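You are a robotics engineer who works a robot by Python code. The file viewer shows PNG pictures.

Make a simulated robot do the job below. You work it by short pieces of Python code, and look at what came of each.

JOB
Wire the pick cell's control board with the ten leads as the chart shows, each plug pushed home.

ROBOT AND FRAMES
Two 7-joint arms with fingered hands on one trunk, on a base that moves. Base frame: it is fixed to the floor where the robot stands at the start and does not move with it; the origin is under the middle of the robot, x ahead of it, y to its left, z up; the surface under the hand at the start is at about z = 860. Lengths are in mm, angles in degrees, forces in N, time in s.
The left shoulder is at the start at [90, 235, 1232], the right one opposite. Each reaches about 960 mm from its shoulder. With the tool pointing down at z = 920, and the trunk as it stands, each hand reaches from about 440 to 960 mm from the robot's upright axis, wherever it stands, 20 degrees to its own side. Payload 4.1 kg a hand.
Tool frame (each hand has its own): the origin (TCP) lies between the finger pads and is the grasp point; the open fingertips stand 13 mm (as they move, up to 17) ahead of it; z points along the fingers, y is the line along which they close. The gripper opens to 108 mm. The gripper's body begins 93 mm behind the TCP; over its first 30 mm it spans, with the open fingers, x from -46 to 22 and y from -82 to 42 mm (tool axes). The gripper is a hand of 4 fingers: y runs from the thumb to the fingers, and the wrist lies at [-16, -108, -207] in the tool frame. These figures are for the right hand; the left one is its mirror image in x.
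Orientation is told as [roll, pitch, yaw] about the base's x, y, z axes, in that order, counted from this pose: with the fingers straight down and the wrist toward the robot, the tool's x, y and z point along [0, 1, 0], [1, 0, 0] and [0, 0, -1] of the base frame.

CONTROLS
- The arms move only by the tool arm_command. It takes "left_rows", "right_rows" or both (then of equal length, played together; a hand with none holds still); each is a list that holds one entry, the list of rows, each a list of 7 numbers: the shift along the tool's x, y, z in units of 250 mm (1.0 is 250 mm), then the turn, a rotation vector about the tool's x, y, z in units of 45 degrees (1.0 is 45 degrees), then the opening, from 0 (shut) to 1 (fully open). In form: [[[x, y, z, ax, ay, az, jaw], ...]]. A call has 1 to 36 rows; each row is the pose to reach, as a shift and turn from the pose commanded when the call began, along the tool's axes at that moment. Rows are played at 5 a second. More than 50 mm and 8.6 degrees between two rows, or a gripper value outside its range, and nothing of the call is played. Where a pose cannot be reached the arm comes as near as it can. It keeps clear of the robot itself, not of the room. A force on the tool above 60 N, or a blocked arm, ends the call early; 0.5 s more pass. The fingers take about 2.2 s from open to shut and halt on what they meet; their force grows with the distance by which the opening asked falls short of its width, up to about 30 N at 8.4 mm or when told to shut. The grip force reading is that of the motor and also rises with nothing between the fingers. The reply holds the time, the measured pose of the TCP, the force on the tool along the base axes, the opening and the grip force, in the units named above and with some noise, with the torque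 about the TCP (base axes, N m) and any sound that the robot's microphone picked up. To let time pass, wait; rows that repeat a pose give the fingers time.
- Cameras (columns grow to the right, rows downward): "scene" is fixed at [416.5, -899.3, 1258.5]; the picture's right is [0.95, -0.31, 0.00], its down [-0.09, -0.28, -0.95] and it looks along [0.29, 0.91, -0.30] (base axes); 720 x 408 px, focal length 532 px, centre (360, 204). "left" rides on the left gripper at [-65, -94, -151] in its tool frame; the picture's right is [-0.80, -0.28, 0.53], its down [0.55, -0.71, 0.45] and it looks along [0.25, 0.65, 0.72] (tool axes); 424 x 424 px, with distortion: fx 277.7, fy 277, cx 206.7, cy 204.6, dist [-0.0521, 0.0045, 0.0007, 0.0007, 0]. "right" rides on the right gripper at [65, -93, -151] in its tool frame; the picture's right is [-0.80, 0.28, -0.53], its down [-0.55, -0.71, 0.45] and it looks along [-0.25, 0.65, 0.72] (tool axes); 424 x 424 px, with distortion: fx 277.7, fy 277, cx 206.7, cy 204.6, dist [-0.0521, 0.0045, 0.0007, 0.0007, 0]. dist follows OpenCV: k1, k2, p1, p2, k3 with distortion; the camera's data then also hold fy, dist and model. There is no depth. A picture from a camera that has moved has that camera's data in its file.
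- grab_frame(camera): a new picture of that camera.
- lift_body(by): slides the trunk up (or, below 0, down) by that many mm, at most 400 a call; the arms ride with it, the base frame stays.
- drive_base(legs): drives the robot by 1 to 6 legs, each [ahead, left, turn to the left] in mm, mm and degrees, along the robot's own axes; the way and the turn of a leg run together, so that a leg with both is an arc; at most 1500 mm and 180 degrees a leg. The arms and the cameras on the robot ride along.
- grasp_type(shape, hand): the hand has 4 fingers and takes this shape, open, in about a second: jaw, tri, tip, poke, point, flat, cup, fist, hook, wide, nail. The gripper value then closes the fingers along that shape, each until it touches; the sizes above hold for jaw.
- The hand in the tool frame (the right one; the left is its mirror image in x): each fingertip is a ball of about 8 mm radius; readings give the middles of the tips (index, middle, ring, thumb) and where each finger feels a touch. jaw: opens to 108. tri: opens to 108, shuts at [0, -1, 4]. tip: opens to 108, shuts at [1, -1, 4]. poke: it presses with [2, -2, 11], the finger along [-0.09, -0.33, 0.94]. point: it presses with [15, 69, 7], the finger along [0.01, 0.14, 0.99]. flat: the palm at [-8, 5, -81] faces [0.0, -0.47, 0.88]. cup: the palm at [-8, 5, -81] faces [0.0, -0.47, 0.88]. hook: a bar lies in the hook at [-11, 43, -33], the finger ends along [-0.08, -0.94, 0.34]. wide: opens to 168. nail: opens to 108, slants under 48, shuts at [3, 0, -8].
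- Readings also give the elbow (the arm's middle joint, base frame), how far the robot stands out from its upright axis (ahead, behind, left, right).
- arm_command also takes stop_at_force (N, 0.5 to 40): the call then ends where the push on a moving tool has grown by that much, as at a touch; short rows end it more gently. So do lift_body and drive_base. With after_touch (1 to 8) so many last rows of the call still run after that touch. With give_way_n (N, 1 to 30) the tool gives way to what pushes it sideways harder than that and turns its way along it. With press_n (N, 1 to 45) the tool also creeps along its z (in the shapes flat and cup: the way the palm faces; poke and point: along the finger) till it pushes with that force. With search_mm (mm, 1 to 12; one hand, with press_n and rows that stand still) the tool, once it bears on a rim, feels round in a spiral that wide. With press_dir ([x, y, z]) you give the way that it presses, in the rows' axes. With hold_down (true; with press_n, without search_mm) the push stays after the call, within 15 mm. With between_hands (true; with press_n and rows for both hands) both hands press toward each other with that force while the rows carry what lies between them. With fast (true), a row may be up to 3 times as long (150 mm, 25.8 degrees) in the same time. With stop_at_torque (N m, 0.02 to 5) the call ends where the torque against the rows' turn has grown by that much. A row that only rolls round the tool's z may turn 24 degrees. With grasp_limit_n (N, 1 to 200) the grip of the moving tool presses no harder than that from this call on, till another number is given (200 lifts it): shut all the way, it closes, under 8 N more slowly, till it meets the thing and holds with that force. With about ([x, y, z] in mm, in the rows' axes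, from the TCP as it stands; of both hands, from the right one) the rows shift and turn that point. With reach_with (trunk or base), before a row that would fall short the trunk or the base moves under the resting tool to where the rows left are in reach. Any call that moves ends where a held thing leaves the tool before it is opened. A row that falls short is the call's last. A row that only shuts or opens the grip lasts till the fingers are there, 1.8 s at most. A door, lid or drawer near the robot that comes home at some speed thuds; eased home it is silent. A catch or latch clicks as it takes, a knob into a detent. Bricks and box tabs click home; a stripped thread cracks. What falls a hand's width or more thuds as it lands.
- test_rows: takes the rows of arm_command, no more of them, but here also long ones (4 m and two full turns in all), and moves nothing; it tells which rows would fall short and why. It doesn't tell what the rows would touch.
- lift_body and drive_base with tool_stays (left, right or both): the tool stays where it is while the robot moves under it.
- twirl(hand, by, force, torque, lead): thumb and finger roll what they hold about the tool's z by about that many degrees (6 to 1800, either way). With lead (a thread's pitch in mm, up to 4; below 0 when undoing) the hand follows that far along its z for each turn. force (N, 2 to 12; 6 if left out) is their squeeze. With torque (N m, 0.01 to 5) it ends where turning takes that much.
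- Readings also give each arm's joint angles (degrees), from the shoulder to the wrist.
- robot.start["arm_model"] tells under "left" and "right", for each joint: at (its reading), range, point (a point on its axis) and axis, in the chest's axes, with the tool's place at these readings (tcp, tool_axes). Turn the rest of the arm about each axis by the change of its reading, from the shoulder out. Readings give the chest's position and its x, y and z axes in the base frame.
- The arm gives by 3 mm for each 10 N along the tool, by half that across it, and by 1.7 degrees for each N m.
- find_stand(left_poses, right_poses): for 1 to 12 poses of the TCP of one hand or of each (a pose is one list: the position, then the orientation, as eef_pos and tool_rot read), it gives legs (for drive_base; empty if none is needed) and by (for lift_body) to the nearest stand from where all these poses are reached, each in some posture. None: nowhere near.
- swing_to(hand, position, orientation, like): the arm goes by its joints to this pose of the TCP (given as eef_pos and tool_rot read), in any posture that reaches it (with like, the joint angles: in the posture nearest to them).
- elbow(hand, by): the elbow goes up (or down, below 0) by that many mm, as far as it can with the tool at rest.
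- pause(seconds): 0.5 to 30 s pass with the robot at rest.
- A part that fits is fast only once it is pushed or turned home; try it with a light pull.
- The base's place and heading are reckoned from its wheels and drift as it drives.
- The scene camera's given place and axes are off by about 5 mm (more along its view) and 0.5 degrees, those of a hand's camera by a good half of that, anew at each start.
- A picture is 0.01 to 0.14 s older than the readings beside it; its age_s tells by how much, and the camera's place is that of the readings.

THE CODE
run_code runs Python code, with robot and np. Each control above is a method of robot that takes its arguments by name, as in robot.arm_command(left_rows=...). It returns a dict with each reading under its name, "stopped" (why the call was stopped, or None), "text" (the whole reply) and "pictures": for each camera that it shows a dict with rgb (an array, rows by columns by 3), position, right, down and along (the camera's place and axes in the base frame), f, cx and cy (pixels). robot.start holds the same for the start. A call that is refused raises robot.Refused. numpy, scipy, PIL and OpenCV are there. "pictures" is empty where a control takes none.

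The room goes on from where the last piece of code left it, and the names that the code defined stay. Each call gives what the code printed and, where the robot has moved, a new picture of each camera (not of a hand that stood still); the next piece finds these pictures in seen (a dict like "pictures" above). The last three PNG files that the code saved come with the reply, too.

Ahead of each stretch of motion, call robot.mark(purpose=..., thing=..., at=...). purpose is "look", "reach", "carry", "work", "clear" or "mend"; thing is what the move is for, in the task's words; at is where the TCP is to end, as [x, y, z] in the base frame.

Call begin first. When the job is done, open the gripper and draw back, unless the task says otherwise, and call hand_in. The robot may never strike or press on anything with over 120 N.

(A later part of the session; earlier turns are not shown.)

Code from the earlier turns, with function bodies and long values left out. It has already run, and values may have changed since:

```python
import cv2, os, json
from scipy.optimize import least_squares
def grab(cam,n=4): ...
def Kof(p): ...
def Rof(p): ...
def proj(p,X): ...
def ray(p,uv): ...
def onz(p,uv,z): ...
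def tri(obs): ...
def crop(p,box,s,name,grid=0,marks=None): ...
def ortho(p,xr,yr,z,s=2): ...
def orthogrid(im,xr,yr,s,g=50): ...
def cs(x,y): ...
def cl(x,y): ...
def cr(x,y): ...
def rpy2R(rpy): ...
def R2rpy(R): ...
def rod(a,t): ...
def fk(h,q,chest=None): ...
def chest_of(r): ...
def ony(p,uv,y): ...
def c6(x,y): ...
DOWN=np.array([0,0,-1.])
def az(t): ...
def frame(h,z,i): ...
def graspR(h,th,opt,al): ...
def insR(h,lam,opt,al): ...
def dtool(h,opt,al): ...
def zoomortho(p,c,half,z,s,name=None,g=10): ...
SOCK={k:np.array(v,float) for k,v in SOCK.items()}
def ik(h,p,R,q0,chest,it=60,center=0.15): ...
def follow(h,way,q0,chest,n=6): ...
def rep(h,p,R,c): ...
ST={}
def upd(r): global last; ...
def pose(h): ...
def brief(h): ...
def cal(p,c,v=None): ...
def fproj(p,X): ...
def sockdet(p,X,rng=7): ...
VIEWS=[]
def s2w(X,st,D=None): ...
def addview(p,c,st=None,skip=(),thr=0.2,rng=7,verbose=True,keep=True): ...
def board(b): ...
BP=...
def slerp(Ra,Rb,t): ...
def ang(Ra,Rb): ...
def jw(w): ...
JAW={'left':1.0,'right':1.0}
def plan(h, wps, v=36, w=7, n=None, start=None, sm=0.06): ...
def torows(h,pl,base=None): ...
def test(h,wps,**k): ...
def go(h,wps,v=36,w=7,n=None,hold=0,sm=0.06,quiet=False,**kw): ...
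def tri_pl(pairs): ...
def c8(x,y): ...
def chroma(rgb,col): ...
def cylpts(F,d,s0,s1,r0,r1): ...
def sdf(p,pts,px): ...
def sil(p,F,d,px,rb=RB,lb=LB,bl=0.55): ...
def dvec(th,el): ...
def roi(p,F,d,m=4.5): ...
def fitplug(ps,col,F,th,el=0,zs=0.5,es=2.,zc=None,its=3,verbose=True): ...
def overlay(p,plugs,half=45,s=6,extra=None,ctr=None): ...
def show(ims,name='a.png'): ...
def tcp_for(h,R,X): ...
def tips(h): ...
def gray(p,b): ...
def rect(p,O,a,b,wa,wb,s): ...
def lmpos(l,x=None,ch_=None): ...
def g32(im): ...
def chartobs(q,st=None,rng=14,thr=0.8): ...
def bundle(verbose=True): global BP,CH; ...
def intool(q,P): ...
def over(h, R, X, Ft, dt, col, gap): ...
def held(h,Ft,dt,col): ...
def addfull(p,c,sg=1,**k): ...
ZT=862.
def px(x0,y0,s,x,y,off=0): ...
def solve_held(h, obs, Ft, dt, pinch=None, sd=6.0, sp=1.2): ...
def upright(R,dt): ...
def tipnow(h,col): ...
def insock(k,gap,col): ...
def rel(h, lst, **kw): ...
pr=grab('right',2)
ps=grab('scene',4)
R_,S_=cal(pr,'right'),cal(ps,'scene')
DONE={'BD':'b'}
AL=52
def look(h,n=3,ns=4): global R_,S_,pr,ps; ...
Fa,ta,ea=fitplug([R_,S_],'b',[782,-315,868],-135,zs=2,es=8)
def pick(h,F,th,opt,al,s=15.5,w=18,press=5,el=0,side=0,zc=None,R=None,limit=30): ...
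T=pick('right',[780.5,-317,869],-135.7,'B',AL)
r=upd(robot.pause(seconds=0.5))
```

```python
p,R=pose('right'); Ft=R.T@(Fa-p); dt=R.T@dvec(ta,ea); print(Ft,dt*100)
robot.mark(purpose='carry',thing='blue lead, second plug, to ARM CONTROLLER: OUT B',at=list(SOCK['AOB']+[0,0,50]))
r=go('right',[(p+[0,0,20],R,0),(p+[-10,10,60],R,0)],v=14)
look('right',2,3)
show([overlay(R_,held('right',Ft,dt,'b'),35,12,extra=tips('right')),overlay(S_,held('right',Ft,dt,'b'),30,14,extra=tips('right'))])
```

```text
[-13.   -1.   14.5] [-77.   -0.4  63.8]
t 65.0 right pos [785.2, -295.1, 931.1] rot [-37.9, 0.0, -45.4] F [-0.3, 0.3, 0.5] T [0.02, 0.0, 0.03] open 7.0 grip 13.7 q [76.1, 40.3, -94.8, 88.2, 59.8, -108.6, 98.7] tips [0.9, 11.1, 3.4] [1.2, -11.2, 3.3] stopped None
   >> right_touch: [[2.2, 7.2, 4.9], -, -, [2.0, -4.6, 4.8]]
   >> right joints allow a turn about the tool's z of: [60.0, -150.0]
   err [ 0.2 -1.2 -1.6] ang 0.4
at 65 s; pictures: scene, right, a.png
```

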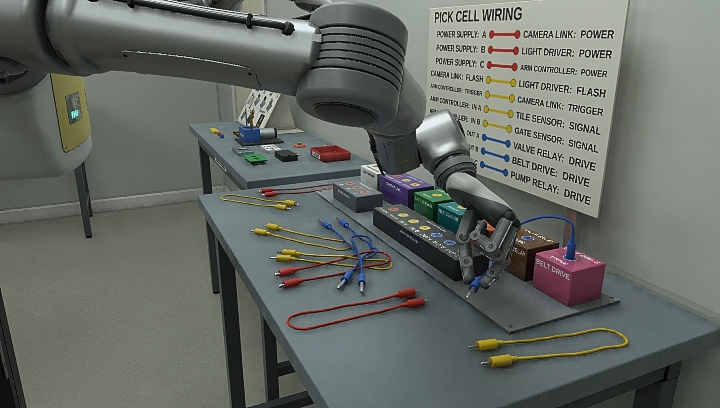

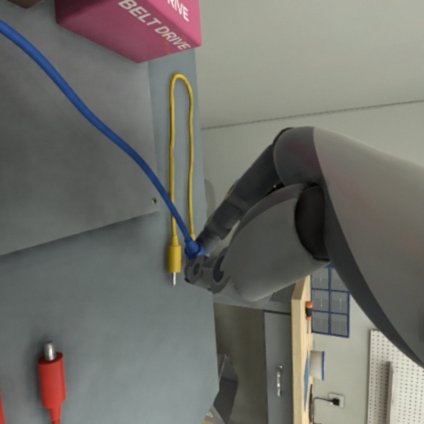

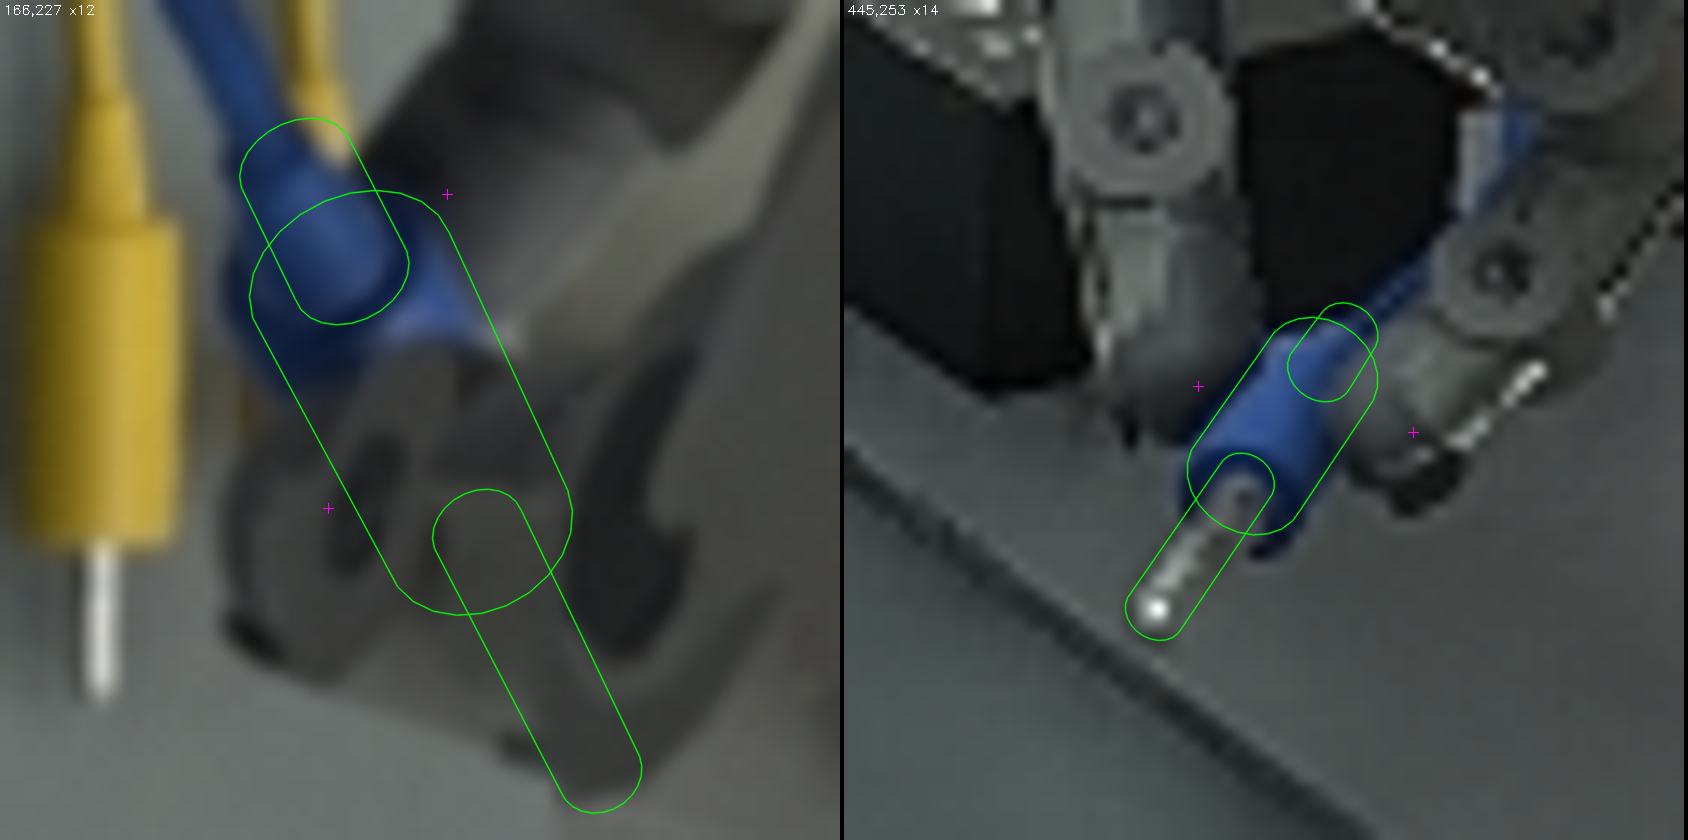

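```python
p,R=pose('right'); Ri=upright(insR('right',208,'B',AL),dt)
T=over('right',Ri,SOCK['AOB'],Ft,dt,'b',9)
wps=[(np.array([780,-225,975.]),slerp(R,Ri,.45),0),(T+[-18,-25,22],slerp(R,Ri,.92),0),(T,Ri,0)]
pl=test('right',wps,v=26,w=6)
r=go('right',wps,v=26,w=6,hold=1); print(ST['right_elbow'])
look('right'); addfull(pr,'right',skip=DONE)
show([overlay(R_,held('right',Ft,dt,'b'),35,12,extra=[SOCK['AOB']]),overlay(S_,held('right',Ft,dt,'b'),30,14,extra=[SOCK['AOB']],ctr=SOCK['AOB']+[0,0,30])])
```

```text
18 rows: every row is in reach
right fingertips at the last pose, as now bent (base frame): [[843.0, -113.0, 964.0], [785.0, -129.0, 1000.0], [769.0, -135.0, 990.0], [832.0, -94.0, 965.0]]
t 69.3 right pos [835.1, -106.1, 967.2] rot [49.7, 0.1, -62.2] F [0.2, 0.5, -0.1] T [-0.02, 0.0, 0.01] open 0.0 grip 5.1 q [52.2, 38.2, -75.4, 107.8, 0.9, -91.4, 162.8] tips [1.8, 8.6, 5.3] [0.3, -6.6, 3.8] stopped stopped in row 19 (right hand): the held thing left the tool; the commanded pose is now the measured one
   >> right joints allow a turn about the tool's z of: [70.0, -230.0]
   >> stopped in row 19 (right hand): the held thing left the tool; the commanded pose is now the measured one
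   err [-1.1 -1.3  1.1] ang 0.8
[509.7, -403.9, 1098.1]
right AIB(-0.9,-0.9|0.01) AOA(-1.0,-0.7|0.01) AOB(-1.0,-0.5|0.03) TS(-1.3,-0.9|0.02) PR(-1.5,-0.8|0.02) VR(-1.5,-0.3|0.05)
chart pts 2
at 70 s; pictures: scene, right, a.png
```

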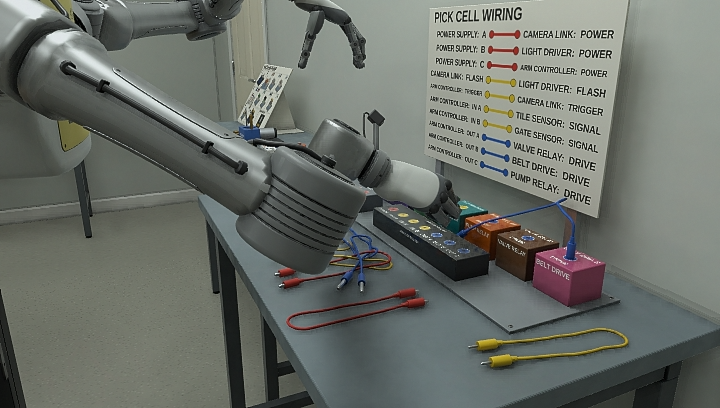

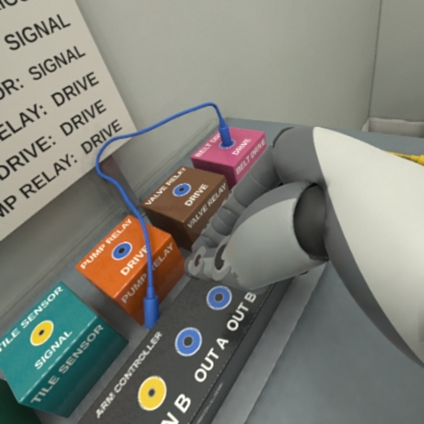

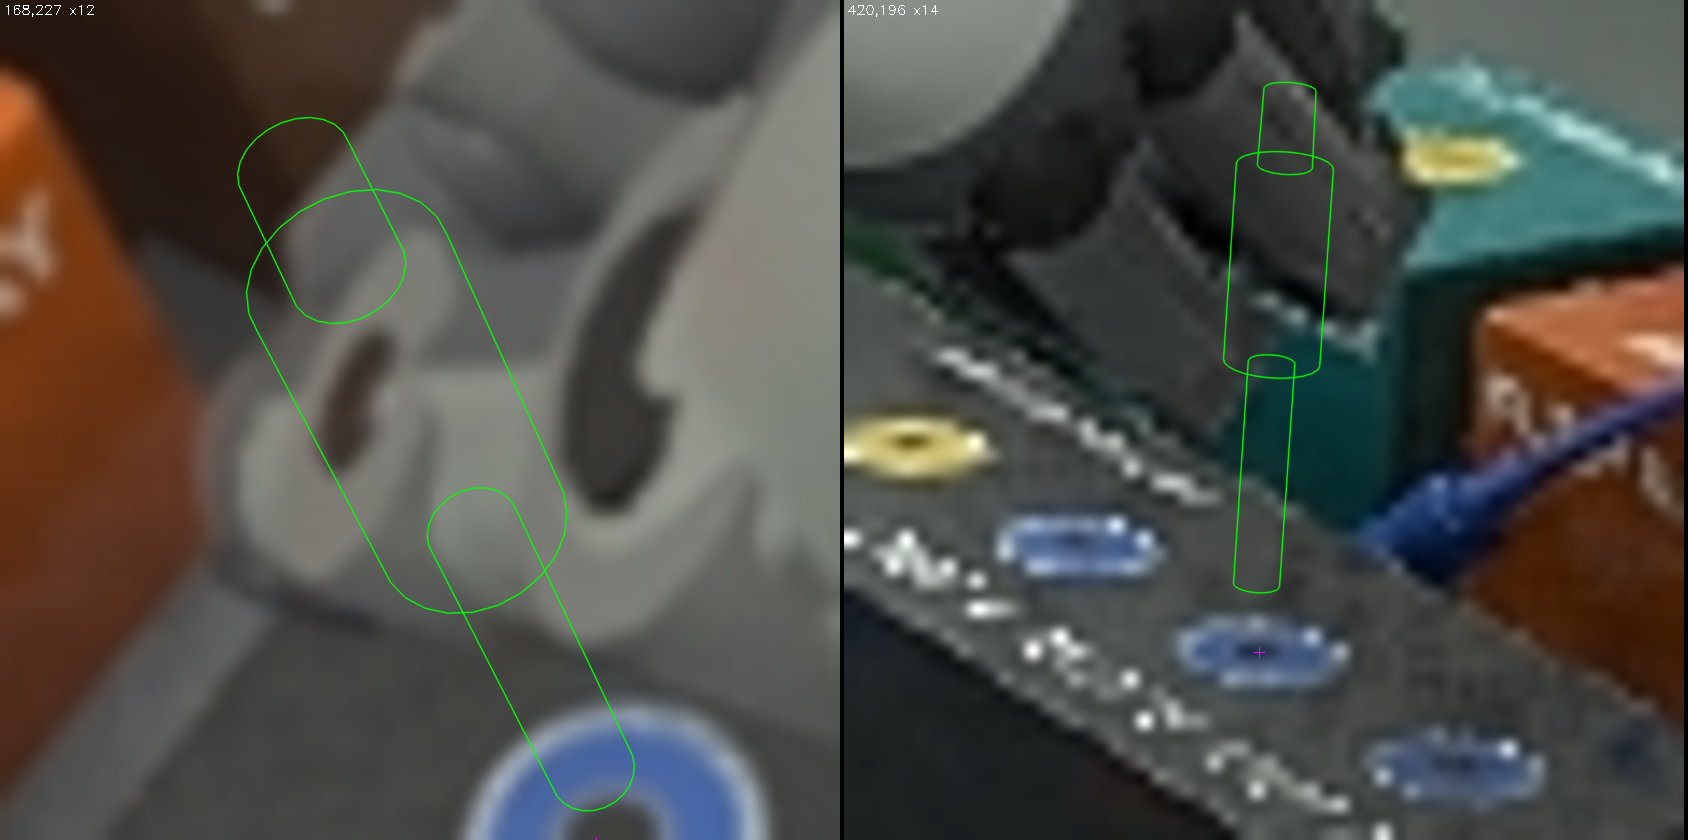

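```python
bundle(); R_,S_=cal(pr,'right'),cal(ps,'scene')
print(tri_pl([(R_,(151,299)),(S_,(463.5,232))]))
show([crop(R_,(60,90,270,370),4,'b.png',grid=20),crop(S_,(430,185,600,285),6,'b.png',grid=10)],'a.png')
```

```text
board [  7.62 816.28 921.63 907.8  927.8   42.06] sd [0.1  1.25 1.18 0.88 0.9  0.1 ] chart [   7.59 1029.97]
scene [ 0.36  0.38  0.14  0.1  -5.15 -2.43] sd [0.05 0.1  0.07 2.08 1.37 2.04]
left [ 0.26 -0.04 -0.08  1.16 -1.05  0.98] sd [0.11 0.1  0.09 1.62 1.3  1.75]
right [ 0.18 -0.22 -0.04 -0.57  2.33 -5.31] sd [0.08 0.06 0.08 0.52 0.53 1.84]
drift {0: array([ 0.37, -0.45,  0.03]), 1: array([0., 0., 0.])} rms [0.06 0.04 0.04 0.08 0.1  0.09 0.08 0.03 0.03 0.04]
dv max [(0.02, 0.1), (0.02, 0.1), (0.09, 0.3), (0.17, 0.5), (0.05, 0.5), (0.04, 0.5), (0.02, 0.1), (0.02, 0.2), (0.04, 0.2)]
(array([886.3, -63.8, 907.3]), array([-0.2, -0.3, -0.1,  0.1]))
at 70 s; pictures: b.png, a.png
```

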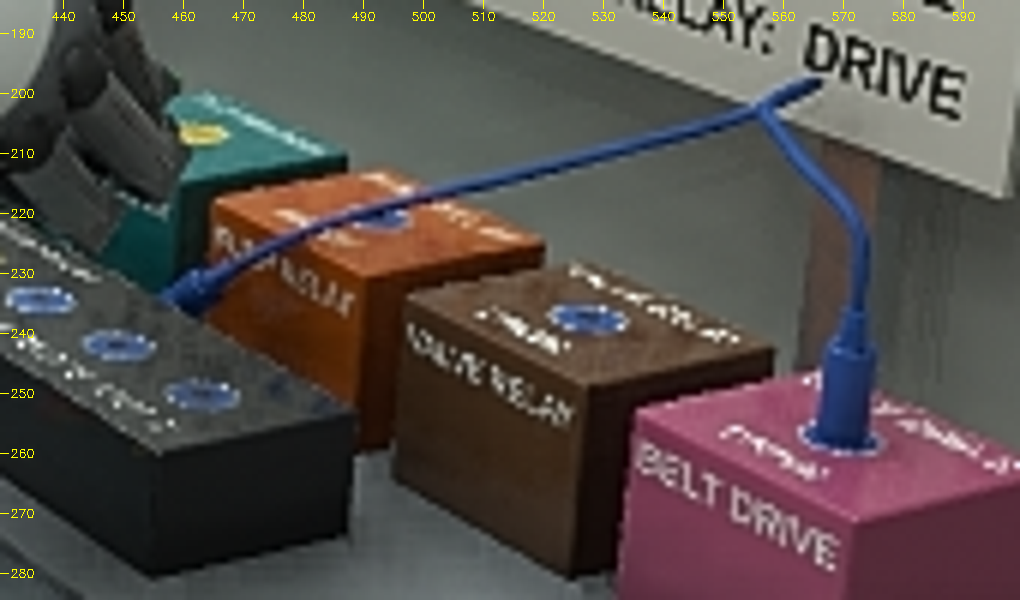

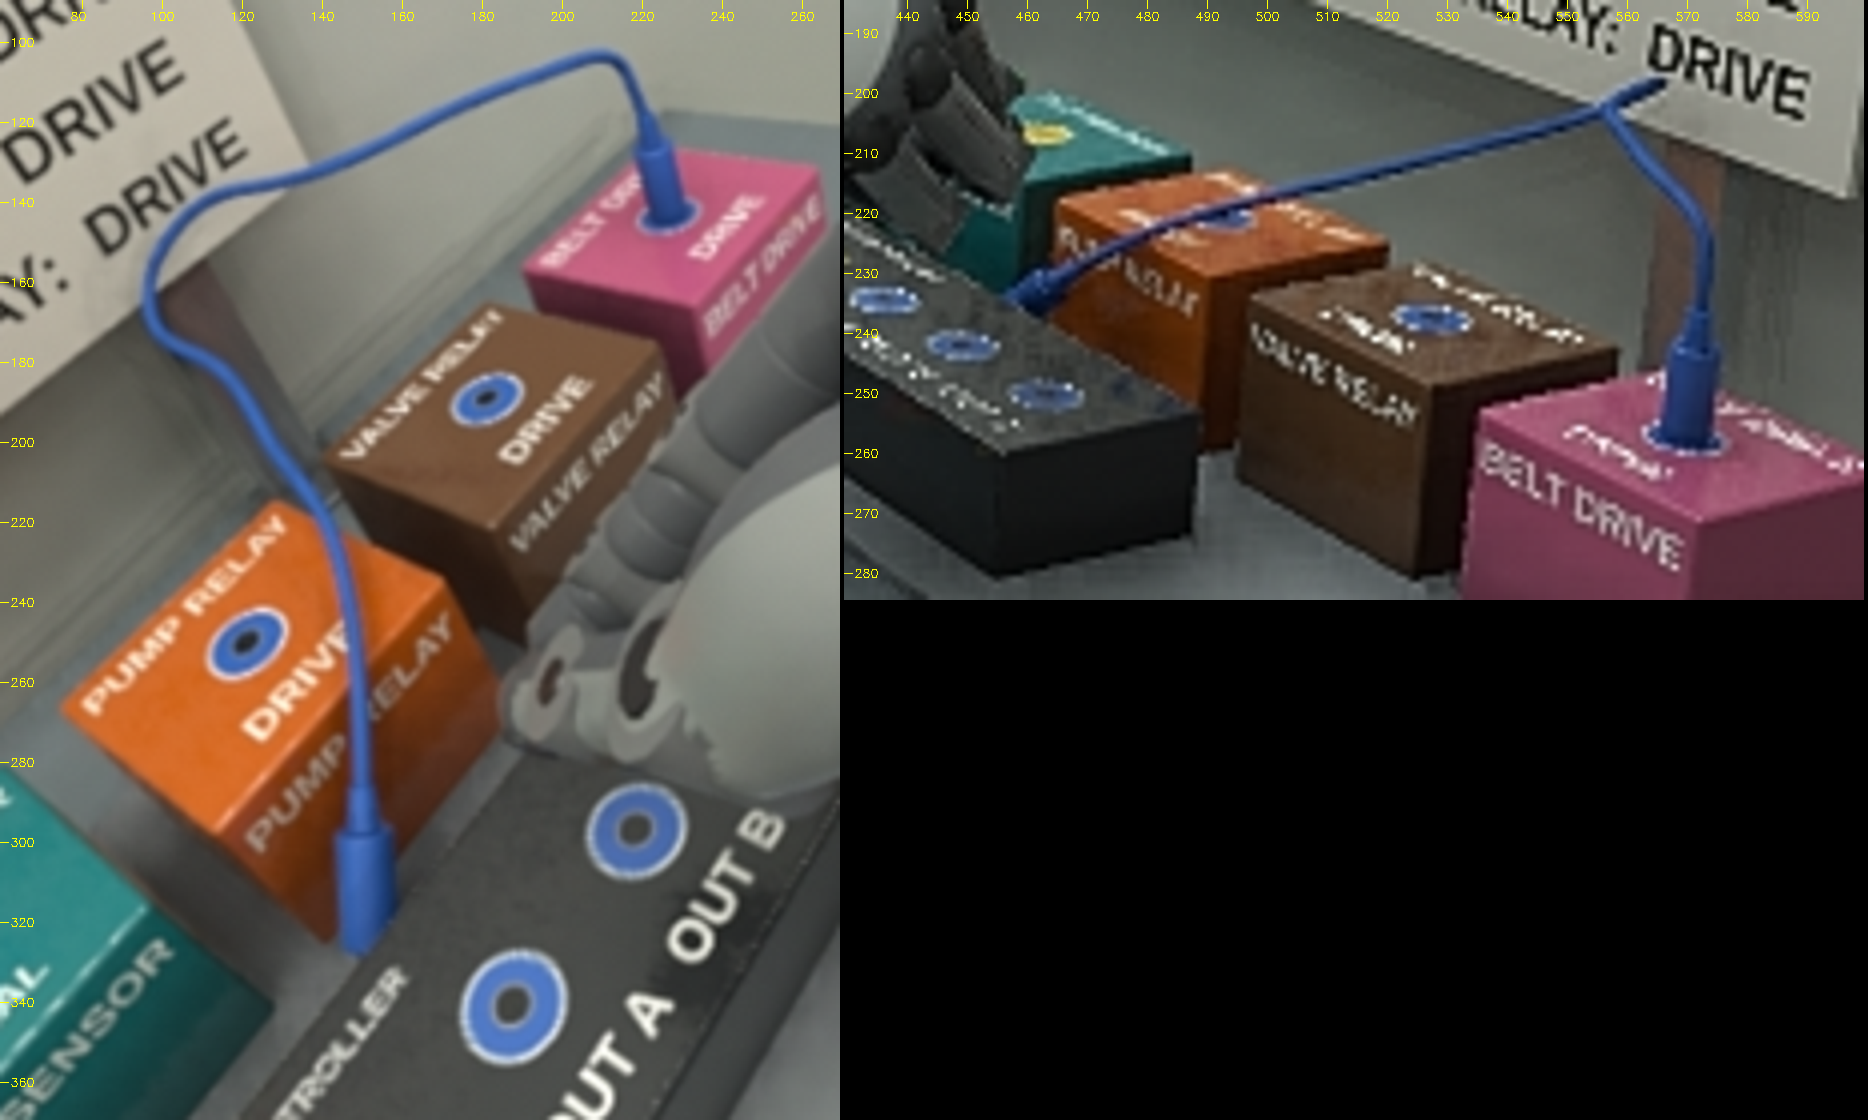

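```python
def ortho_b(p,nr,tr,z,s,g=20):
    n,t=az(BP[0]),az(BP[0]+90); O=n*np.mean(nr)+t*np.mean(tr)+[0,0,z]
    im,ok=rect(p,O,-t,-n,(tr[1]-tr[0])/2,(nr[1]-nr[0])/2,s); im=im.copy()
    for a in range(int(np.ceil(nr[0]/g)*g),int(nr[1])+1,g):
        Y=int(round((nr[1]-a)*s)); cv2.putText(im,str(a),(2,Y+4),0,0.4,(255,255,0),1)
        for b in range(int(np.ceil(tr[0]/g)*g),int(tr[1])+1,g): cv2.circle(im,(int(round((tr[1]-b)*s)),Y),1,(255,255,0),-1)
    for b in range(int(np.ceil(tr[0]/g)*g),int(tr[1])+1,g*2): cv2.putText(im,str(b),(int((tr[1]-b)*s)-13,12),0,0.38,(255,255,0),1)
    return im
def nt(X): return np.array([X@az(BP[0]),X@az(BP[0]+90),X[2]])
print({k:nt(v) for k,v in SOCK.items()})
a1=ortho_b(R_,(760,980),(-330,-80),BP[3],3.5); a2=ortho_b(R_,(760,980),(-330,-80),BP[4],3.5)
show([a1,a2],'b.png')
def polymask(p,polys):
    m=np.zeros(p['rgb'].shape[:2],np.uint8)
    for P_ in polys: cv2.fillPoly(m,[np.round(np.array(P_)).astype(np.int32)],1)
    q=dict(p); q['mask']=m>0; return q
Rm=polymask(R_,[[(146,331.5),(172,298),(200,298),(200,360),(140,360)]]); Sm=polymask(S_,[[(450,230.3),(475,244.5),(440,250),(430,240)]])
d0=dvec(140,-35); Fa,ta,ea=fitplug([Rm,Sm],'b',np.array([886.3,-63.8,907.3])+26*d0,140,el=-35,zs=50,es=30)
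da=dvec(ta,ea); print('rear',nt(Fa-26*da),'front',nt(Fa),'tip',nt(Fa+30*da))
show([overlay(R_,[(Fa,da,'b')],40,10),overlay(S_,[(Fa,da,'b')],28,14)])
```

```text
{'PA': array([816.3, 224.2, 907.8]), 'PB': array([816.3, 182.1, 907.8]), 'PC': array([816.3, 140. , 907.8]), 'AP': array([816.3,  -2.3, 907.8]), 'AT': array([816.3, -44.4, 907.8]), 'AIA': array([816.3, -86.5, 907.8]), 'AIB': array([ 816.3, -128.5,  907.8]), 'AOA': array([ 816.3, -170.6,  907.8]), 'AOB': array([ 816.3, -212.6,  907.8]), 'AOC': array([ 816.3, -254.7,  907.8]), 'LP': array([921.6, 283.3, 927.8]), 'LF': array([921.6, 241.3, 927.8]), 'CP': array([921.6, 169.1, 927.8]), 'CF': array([921.6, 127. , 927.8]), 'CT': array([921.6,  84.9, 927.8]), 'GS': array([921.6,  -8.3, 927.8]), 'TS': array([ 921.6, -103.6,  927.8]), 'PR': array([ 921.6, -198.7,  927.8]), 'VR': array([ 921.6, -293.9,  927.8]), 'BD': array([ 921.6, -389. ,  927.8])}
plug F [868.1 -48.5 900.6] th 139.0 el -18.6 dr [-0.1  0.2] rms 0.13
rear [ 870.3 -181.6  908.9] front [ 854.  -163.1  900.6] tip [ 835.2 -141.8  891. ]
at 70 s; pictures: b.png, a.png
```

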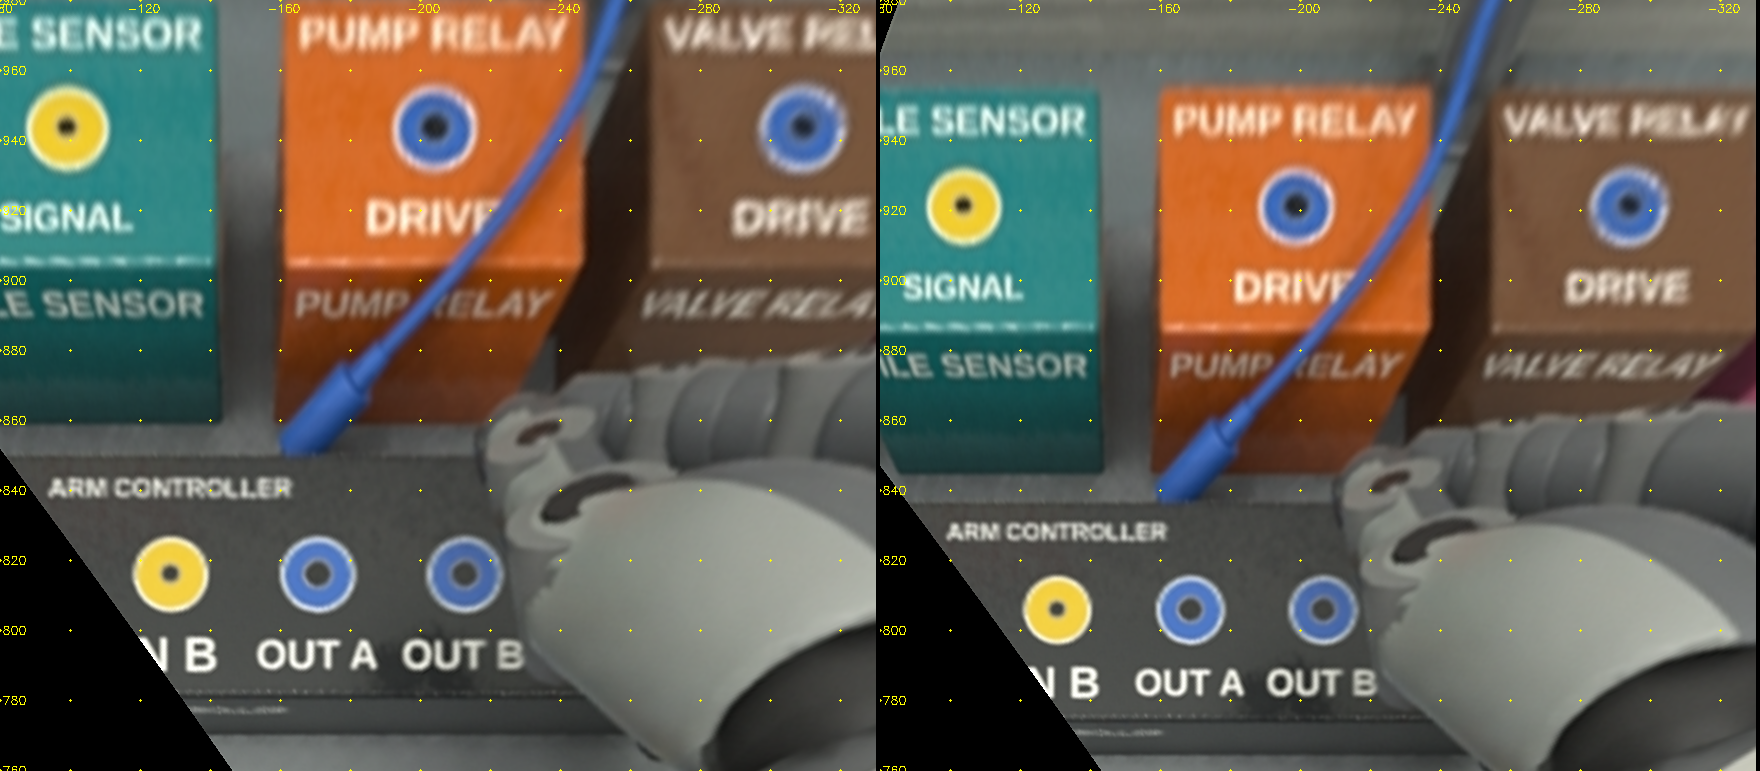

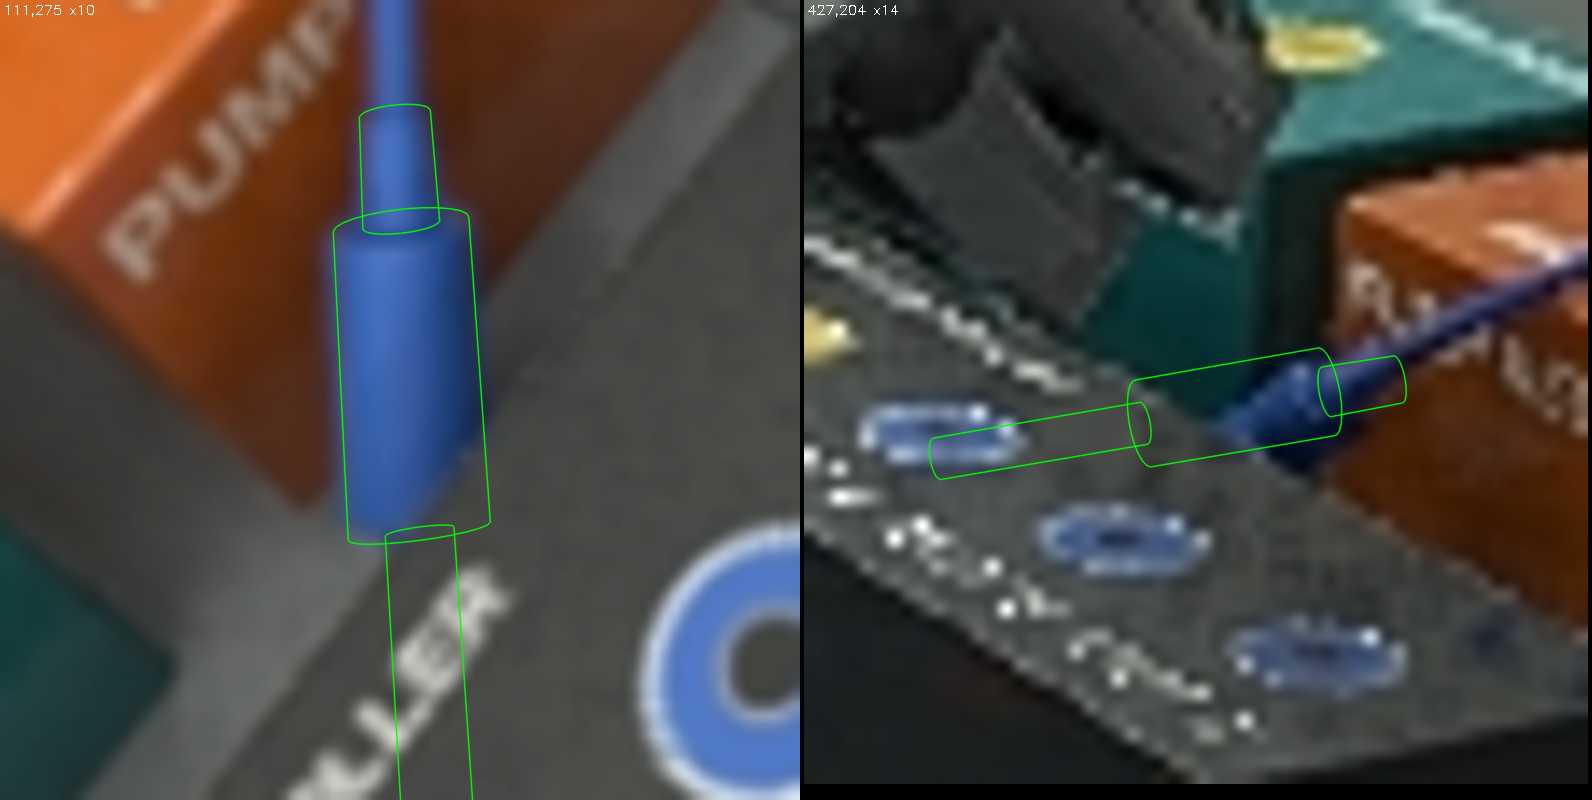

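```python
def solve_axis(pts,lines,F0,th,el,prior=None):
    # pts: (pic, s, uv, sigma); lines: (pic, uv on axis, sigma)
    def res(x):
        F,d=x[:3],dvec(x[3],x[4]); o=[(fproj(q,F+d*s)[0]-uv)/sg for q,s,uv,sg in pts]
        for q,uv,sg in lines:
            a,b=fproj(q,np.array([F-26*d,F])); u=(b-a)/np.linalg.norm(b-a); o.append([(u[0]*(uv-a)[1]-u[1]*(uv-a)[0])/sg])
        if prior: o.append(prior(F,d))
        return np.concatenate(o)
    s=least_squares(res,np.r_[F0,th,el]); print('F',s.x[:3],'th,el',s.x[3:],'sd',np.sqrt(np.diag(np.linalg.inv(s.jac.T@s.jac))),'res',s.fun); return s.x[:3],s.x[3],s.x[4]
H=lambda x,y:px(111,275,10,x,y); C=lambda x,y:px(427,204,14,x,y,804)
Fa,ta,ea=solve_axis([(R_,-26,H(396,235),.4),(R_,-36,H(395,115),.8),(S_,-26,C(1312,408),.6),(S_,-36,C(1380,368),.8)],[(R_,H(404,400),.4),(R_,H(394,10),.6),(S_,C(1255,448),.6),(S_,C(1450,330),1.)],Fa,ta,-35)
da=dvec(ta,ea); print('rear',nt(Fa-26*da),'front',nt(Fa),'tip',nt(Fa+30*da))
show([overlay(R_,[(Fa,da,'b')],40,10),overlay(S_,[(Fa,da,'b')],28,14)])
```

```text
F [876.1 -47.6 890.4] th,el [124.5 -40.3] sd [1.4 0.5 1.2 2.7 3.1] res [ 0.7  0.   0.1  1.   1.8 -0.9  0.1 -0.  -0.2 -0.2 -0.4 -0.2]
rear [ 871.  -181.   907.2] front [ 862.  -163.3  890.4] tip [ 851.7 -142.9  871. ]
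at 70 s; pictures: a.png
```

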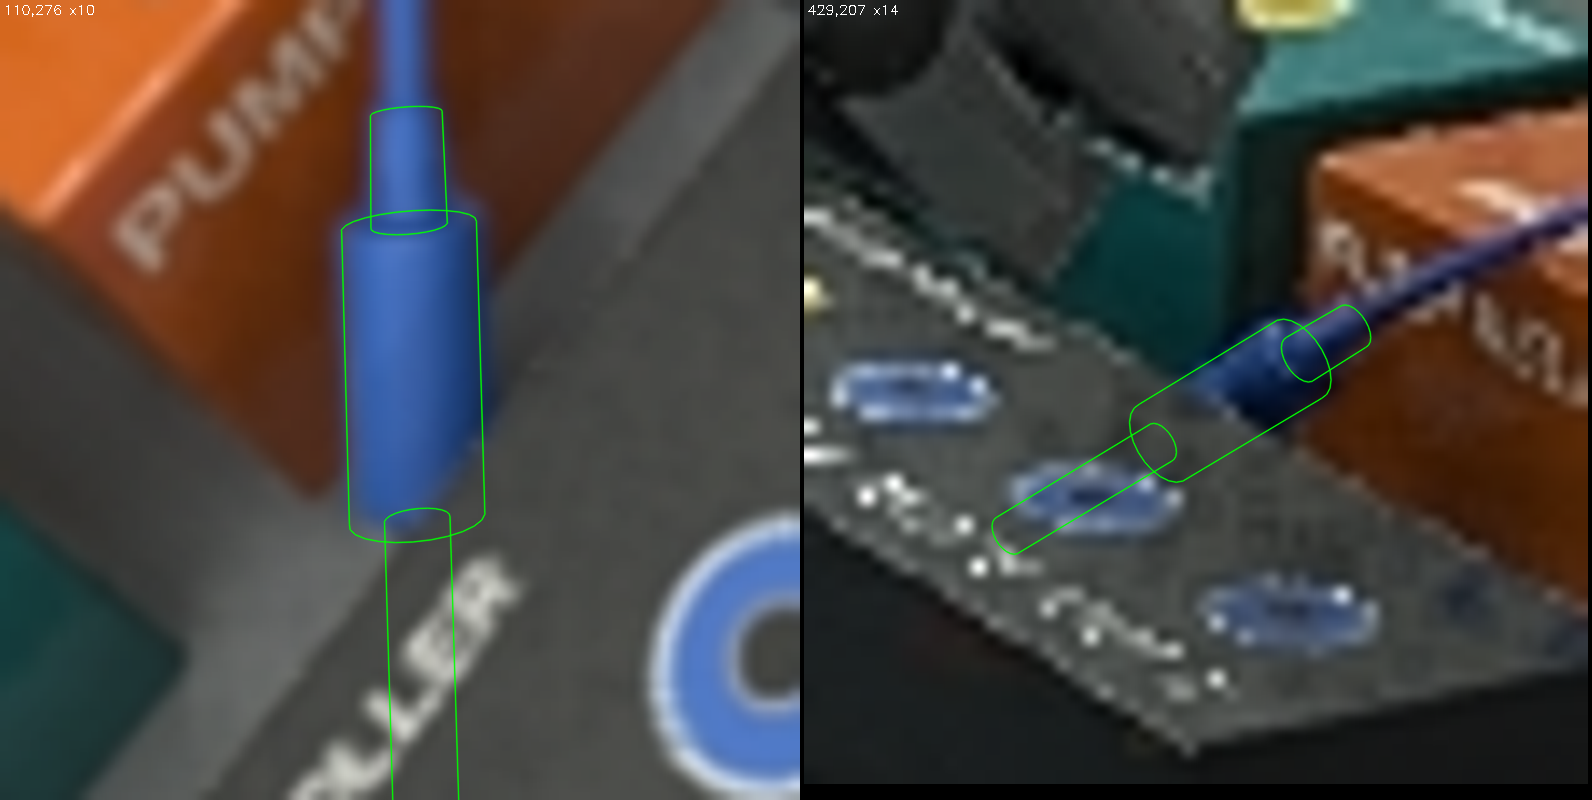

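```python
def chain(pts,n=4):
    o=[]
    for a,b in zip(pts,pts[1:]):
        for t in np.linspace(0,1,n,endpoint=False): o.append(np.array(a)*(1-t)+np.array(b)*t)
    return o+[np.array(pts[-1],float)]
def handsph(h,w):
    u=(w-7)/2
    S_=chain([(1,10.5+u,2.5,7.5),(4,22+u*.85,-14,9.5),(8,36+u*.5,-40,10),(10,33,-85,12)])+[np.array([1,16+u,5,5.])]
    S_+=chain([(1,-12-u,2,8.5),(0,-17-u*.9,-24,12),(-2,-27-u*.7,-56,16),(0,-35-u*.2,-105,22)])+[np.array([1,-18-u,5,5.])]
    S_+=chain([(-10,-4,-50,8),(-10,0,-34,9.5),(-10,31,-34,9.5),(-10,33,-85,11)])+chain([(-27,-7,-58,8),(-27,-2,-41,9.5),(-28,29,-38,9.5),(-30,28,-85,11)])
    S_+=chain([(-30,20,-100,18),(-30,-20,-120,22),(-25,-60,-145,30)])+chain([(5,25,-100,18),(3,-20,-120,22),(-5,-60,-145,30)])
    S_+=chain([(-16,-70,-157,42),(-16,-108,-207,58)],2)+[np.array([65,-93,-151,20.]),np.array([45,-100,-175,15.])]
    A=np.array(S_,float)
    if h=='left': A[:,0]*=-1
    return A
def boxes():
    B={'ctrl':(782.5,849.5,-281,24,865,907.8),'psu':(782.5,849.5,114,250.5,865,907.8),'board':(768,985,-446,340,850,865.8),'table':(470,1080,-600,470,800,862),'chart':(1028,1050,-345,235,958,1330),'wall':(1075,1200,-2000,2000,0,3000)}
    for k,lo,hi in [('L',215,309.5),('C',58.5,195.5),('G',-47,30.5),('T',-142.5,-65),('P',-237.5,-160),('V',-333,-255),('B',-428,-350)]: B[k]=(886.5,956,lo,hi,865,927.8)
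    for k in DONE:
        a=nt(SOCK[k]); B['plug'+k]=(a[0]-5.5,a[0]+5.5,a[1]-5.5,a[1]+5.5,a[2],a[2]+34)
    return B
def clear(h,p,R,w,skip=(),detail=False):
    A=handsph(h,w); X=p+A[:,:3]@R.T; Y=np.c_[X@az(BP[0]),X@az(BP[0]+90),X[:,2]]; best=(1e9,None,None)
    for k,b in boxes().items():
        if k in skip: continue
        b=np.array(b).reshape(3,2); q=np.maximum(b[:,0]-Y,Y-b[:,1]); d=np.linalg.norm(np.maximum(q,0),axis=1)+np.minimum(q.max(1),0)-A[:,3]
        i=d.argmin()
        if d[i]<best[0]: best=(round(float(d[i]),1),k,A[i,:3].round().tolist())
    return best if detail else best[0]
def axisR(h,d,opt,al,roll):
    m=DOWN-d*(DOWN@d); m/=np.linalg.norm(m); m=rod(d,np.radians(roll))@m
    c,s=np.cos(np.radians(al)),np.sin(np.radians(al)); z=c*d+s*m; w=s*d-c*m
    return frame(h,z,w if opt=='A' else -w)
PD={'right':np.array([0.8,-1.,2.5]),'left':np.array([-0.8,-1.,2.5])}
G=Fa-17.5*da; ch=chest_of(ST)
for h in ['right','left']:
  for opt in 'AB':
    for al in [35,45,55,65]:
        s=''
        for roll in range(-100,101,20):
            R=axisR(h,da,opt,al,roll); T=G-R@PD[h]; c=clear(h,T,R,18)
            if c>0:
                q,e,w_,mg,pts=follow(h,[(T,R)],ST[h+'_joint angles'],ch,n=5)
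                if e<3: s+=' r%d:c%.1f,m%.0f,q6=%.0f'%(roll,c,mg,q[5])
        if s: print(h,opt,al,s)
```

```text
at 70 s; pictures: none, as the robot has not moved
```

```python
for s_ in [17.5,21]:
  G=Fa-s_*da
  for h in ['right']:
    for opt in 'AB':
      for al in [30,45,60]:
        s=''
        for roll in range(-120,121,20):
            R=axisR(h,da,opt,al,roll); T=G-R@PD[h]; c=clear(h,T,R,15,detail=True)
            if c[0]>-4: s+=' r%d:%s'%(roll,c)
        print(s_,h,opt,al,s)
```

```text
17.5 right A 30  r-60:(-3.8, 'P', [-27.0, -2.0, -41.0])
17.5 right A 45 
17.5 right A 60 
17.5 right B 30 
17.5 right B 45 
17.5 right B 60 
21 right A 30  r-60:(-1.5, 'P', [-27.0, -2.0, -41.0]) r-40:(-1.8, 'P', [-27.0, -2.0, -41.0])
21 right A 45 
21 right A 60 
21 right B 30  r-40:(-3.1, 'ctrl', [5.0, 29.0, -20.0])
21 right B 45 
21 right B 60
at 70 s; pictures: none, as the robot has not moved
```

```python
def dense(P_,n=12):
    P_=np.array(P_,float); return np.vstack([np.linspace(a,b,n,endpoint=False) for a,b in zip(P_,P_[1:])]+[P_[-1:]])
hp=[px(60,90,4,x,y) for x,y in [(361,790),(360,720),(354,650),(343,580),(325,520),(290,465),(255,415),(225,375),(185,348),(160,330)]]
sp=dense([px(430,185,6,x,y) for x,y in [(215,274),(260,252),(320,226),(380,206),(450,189),(520,172),(600,151),(680,129),(760,106),(820,84)]],20)
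CORD=[]
for uv in hp:
    c=[tri([(R_,uv),(S_,s)]) for s in sp]; e=[np.abs(np.array(x[1])).sum() for x in c]; i=int(np.argmin(e)); CORD.append(c[i][0]); print(c[i][0],nt(c[i][0]),round(e[i],1))
CORD=np.array(CORD); print(np.cumsum(np.linalg.norm(np.diff(CORD,axis=0),axis=1)))
```

```text
[890.7 -69.8 914.7] [ 873.6 -187.2  914.7] 0.2
[898.4 -79.8 923.7] [ 879.9 -198.2  923.7] 0.1
[907.8 -89.5 932.4] [ 887.9 -209.   932.4] 0.0
[919.4 -98.8 940.3] [ 898.2 -219.8  940.3] 0.4
[ 933.8 -106.4  946.2] [ 911.4 -229.2  946.2] 0.3
[ 954.2 -111.4  950.9] [ 931.  -236.9  950.9] 0.2
[ 974.6 -115.6  955.8] [ 950.6 -243.8  955.8] 0.1
[ 992.9 -119.   960.1] [ 968.3 -249.5  960.1] 0.1
[1013.  -118.2  963. ] [ 988.3 -251.5  963. ] 0.3
[1027.  -118.1  965. ] [1002.3 -253.2  965. ] 0.0
[ 15.5  31.5  48.4  65.6  87.2 108.6 127.7 148.  162.2]
at 70 s; pictures: none, as the robot has not moved
```

```python
Gc=CORD[3]*0.75+CORD[4]*0.25; dc=CORD[2]-CORD[4]; dc=0.75*dc/np.linalg.norm(dc)+0.25*(CORD[3]-CORD[5])/np.linalg.norm(CORD[3]-CORD[5]); dc/=np.linalg.norm(dc); print(Gc,dc*100)
Rc=axisR('right',dc,'A',63,0); T=Gc-Rc@PD['right']; print(R2rpy(Rc),clear('right',T,Rc,22,detail=True))
p,R=pose('right')
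wps=[(p+[10,0,35],slerp(R,Rc,.3),jw(22)),(T+[-20,0,60],slerp(R,Rc,.85),jw(22)),(T+[0,0,26],Rc,jw(22))]
def check(h,wps,w=22,skip=(),**k):
    pl=plan(h,wps,**k); c=[clear(h,a,b,max(7,j*108),skip,True) for a,b,j in pl]; print('min clear',min(c,key=lambda x:x[0]))
    test(h,wps,**k)
check('right',wps,v=30,w=7)
robot.mark(purpose='mend',thing='dropped blue plug: take its cord',at=list(T))
r=go('right',wps,v=30,w=7,hold=1); print(ST['right_elbow'])
look('right'); addfull(pr,'right',skip=DONE)
show([overlay(R_,[(Fa,da,'b')],70,6,extra=[*CORD,*tips('right')],ctr=Gc),overlay(S_,[(Fa,da,'b')],42,10,extra=[*CORD,*tips('right')],ctr=Gc)])
```

```text
[ 923.  -100.7  941.8] [-80.5  45.8 -37.6]
[ 4.9  0.  60.4] (6.0, 'P', [1.0, -20.0, 2.0])
min clear (32.0, 'P', [1.0, -20.0, 2.0])
21 rows: every row is in reach
right fingertips at the last pose, as now bent (base frame): [[924.0, -94.0, 967.0], [933.0, -111.0, 1020.0], [947.0, -123.0, 1028.0], [919.0, -104.0, 967.0]]
t 74.9 right pos [922.7, -100.6, 969.5] rot [4.7, 0.4, 60.5] F [-0.1, 0.2, -0.2] T [0.0, -0.01, -0.04] open 21.7 grip 0.1 q [96.4, 29.7, -145.1, 52.1, 26.0, 40.6, 93.7] tips [0.0, 18.3, 3.3] [-1.4, -20.8, 3.5] stopped None
   >> right joints allow a turn about the tool's z of: [30.0, -10.0]
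   err [-1.7 -0.3 -0.7] ang 0.5
[596.8, -291.7, 1325.6]
right PC(1.0,1.3|0.09) AP(1.0,-0.2|0.04) AT(1.0,-0.5|0.02) AIA(1.0,-0.9|0.02) AIB(1.0,-1.1|0.01) AOA(1.0,-1.5|0.02) AOB(1.0,-1.7|0.02) AOC(1.0,-1.9|0.02) CP(1.6,2.3|0.09) CF(1.6,1.8|0.04) CT(1.6,1.1|0.04) GS(1.5,0.2|0.04) TS(1.4,-0.6|0.02) VR(1.0,-2.1|0.03)
chart pts 4
at 75 s; pictures: scene, right, a.png
```

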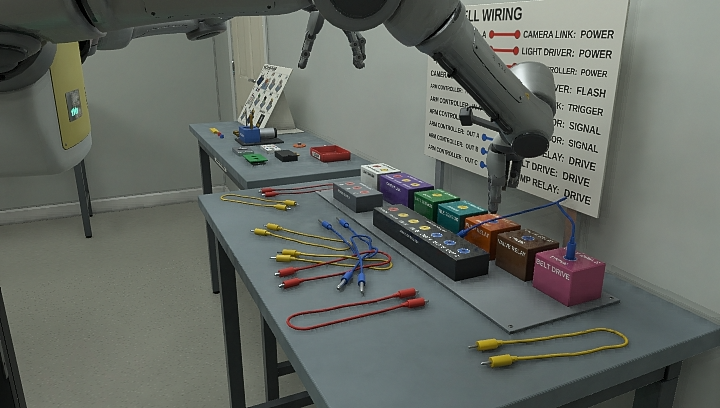

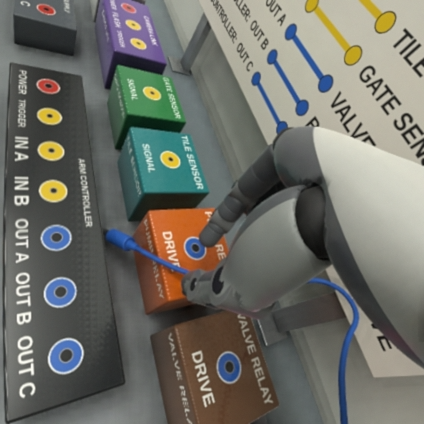

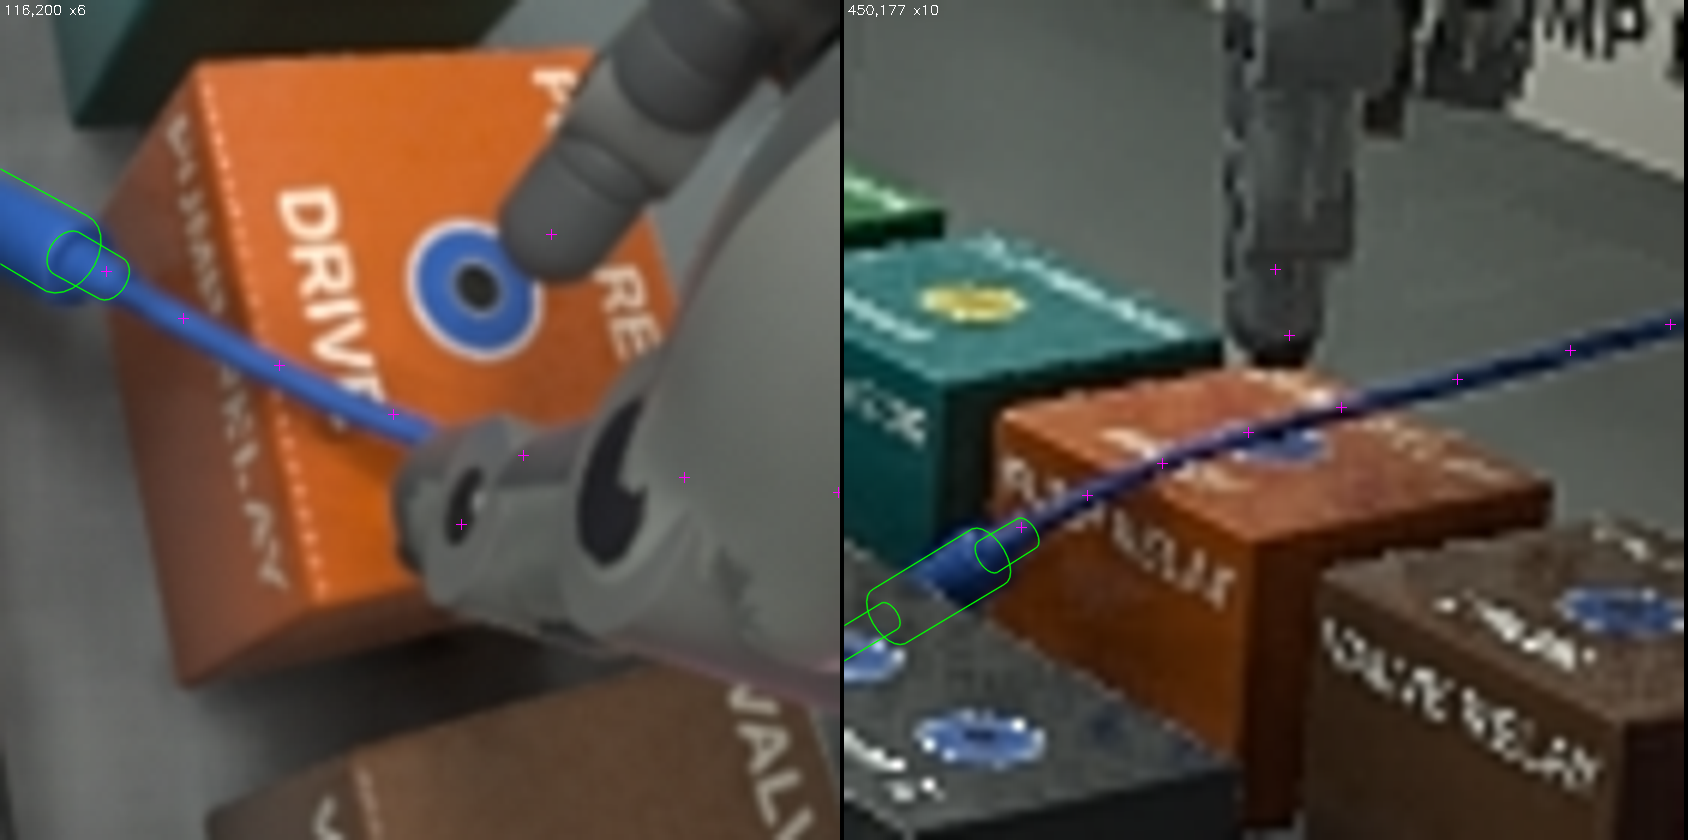

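```python
bundle(); R_,S_=cal(pr,'right'),cal(ps,'scene')
Rprev=cal(VIEWS[-2]['p'],'right'); CORD=[]
for uv in hp:
    c=[tri([(Rprev,uv),(S_,s)]) for s in sp]; e=[np.abs(np.array(x[1])).sum() for x in c]; CORD.append(c[int(np.argmin(e))][0])
CORD=np.array(CORD); Gc=CORD[3]*0.75+CORD[4]*0.25; print(Gc)
PD={'right':np.array([0.8,-1.2,2.8]),'left':np.array([-0.8,-1.2,2.8])}
T=Gc-Rc@PD['right']
Rl=axisR('right',dvec(165,-80),'A',60,0)
p,R=pose('right')
test('right',[(T,Rc,jw(16)),(T+[0,-5,70],Rc,0),(SOCK['AOB']+[0,0,135],insR('right',165,'A',55),0),(SOCK['AOB']+[0,0,18],insR('right',165,'A',55),0)])
r=go('right',[(T,Rc,jw(15))],v=8,hold=1)
look('right',2,3)
show([overlay(R_,[(Fa,da,'b')],42,10,extra=[Gc,*tips('right')],ctr=Gc),overlay(S_,[(Fa,da,'b')],30,14,extra=[Gc,*tips('right')],ctr=Gc)])
```

```text
board [  7.54 818.13 923.06 906.94 927.07  42.  ] sd [0.09 0.54 0.57 0.61 0.61 0.07] chart [   7.53 1031.11]
scene [ 0.33  0.31  0.16  1.22 -3.58  0.32] sd [0.05 0.09 0.06 1.58 1.05 1.36]
left [ 0.21 -0.11 -0.13  1.69 -2.32  3.58] sd [0.11 0.1  0.09 1.21 0.93 0.88]
right [ 0.25 -0.25 -0.05 -0.98  1.87 -2.85] sd [0.06 0.06 0.07 0.38 0.43 0.71]
drift {0: array([ 0.04, -0.49,  0.03]), 1: array([0., 0., 0.])} rms [0.06 0.04 0.04 0.09 0.1  0.1  0.08 0.03 0.04 0.06 0.05]
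dv max [(0.02, 0.2), (0.02, 0.2), (0.13, 0.5), (0.13, 0.5), (0.06, 0.5), (0.04, 0.4), (0.02, 0.1), (0.04, 0.2), (0.04, 0.3), (0.06, 0.2)]
[ 924.3 -101.5  940.9]
17 rows: every row is in reach
right fingertips at the last pose, as now bent (base frame): [[847.0, -86.0, 924.0], [803.0, -97.0, 963.0], [804.0, -102.0, 982.0], [837.0, -123.0, 925.0]]
t 76.7 right pos [925.7, -100.9, 943.8] rot [4.8, -0.1, 60.6] F [-0.5, -0.5, 0.0] T [0.03, 0.0, 0.01] open 14.2 grip 0.0 q [90.4, 29.8, -137.2, 45.7, 15.9, 41.6, 98.0] tips [0.9, 15.1, 4.5] [0.2, -16.5, 3.1] stopped None
   >> right joints allow a turn about the tool's z of: [30.0, -10.0]
   err [-0.1  0.1  0.2] ang 0.3
at 77 s; pictures: scene, right, a.png
```

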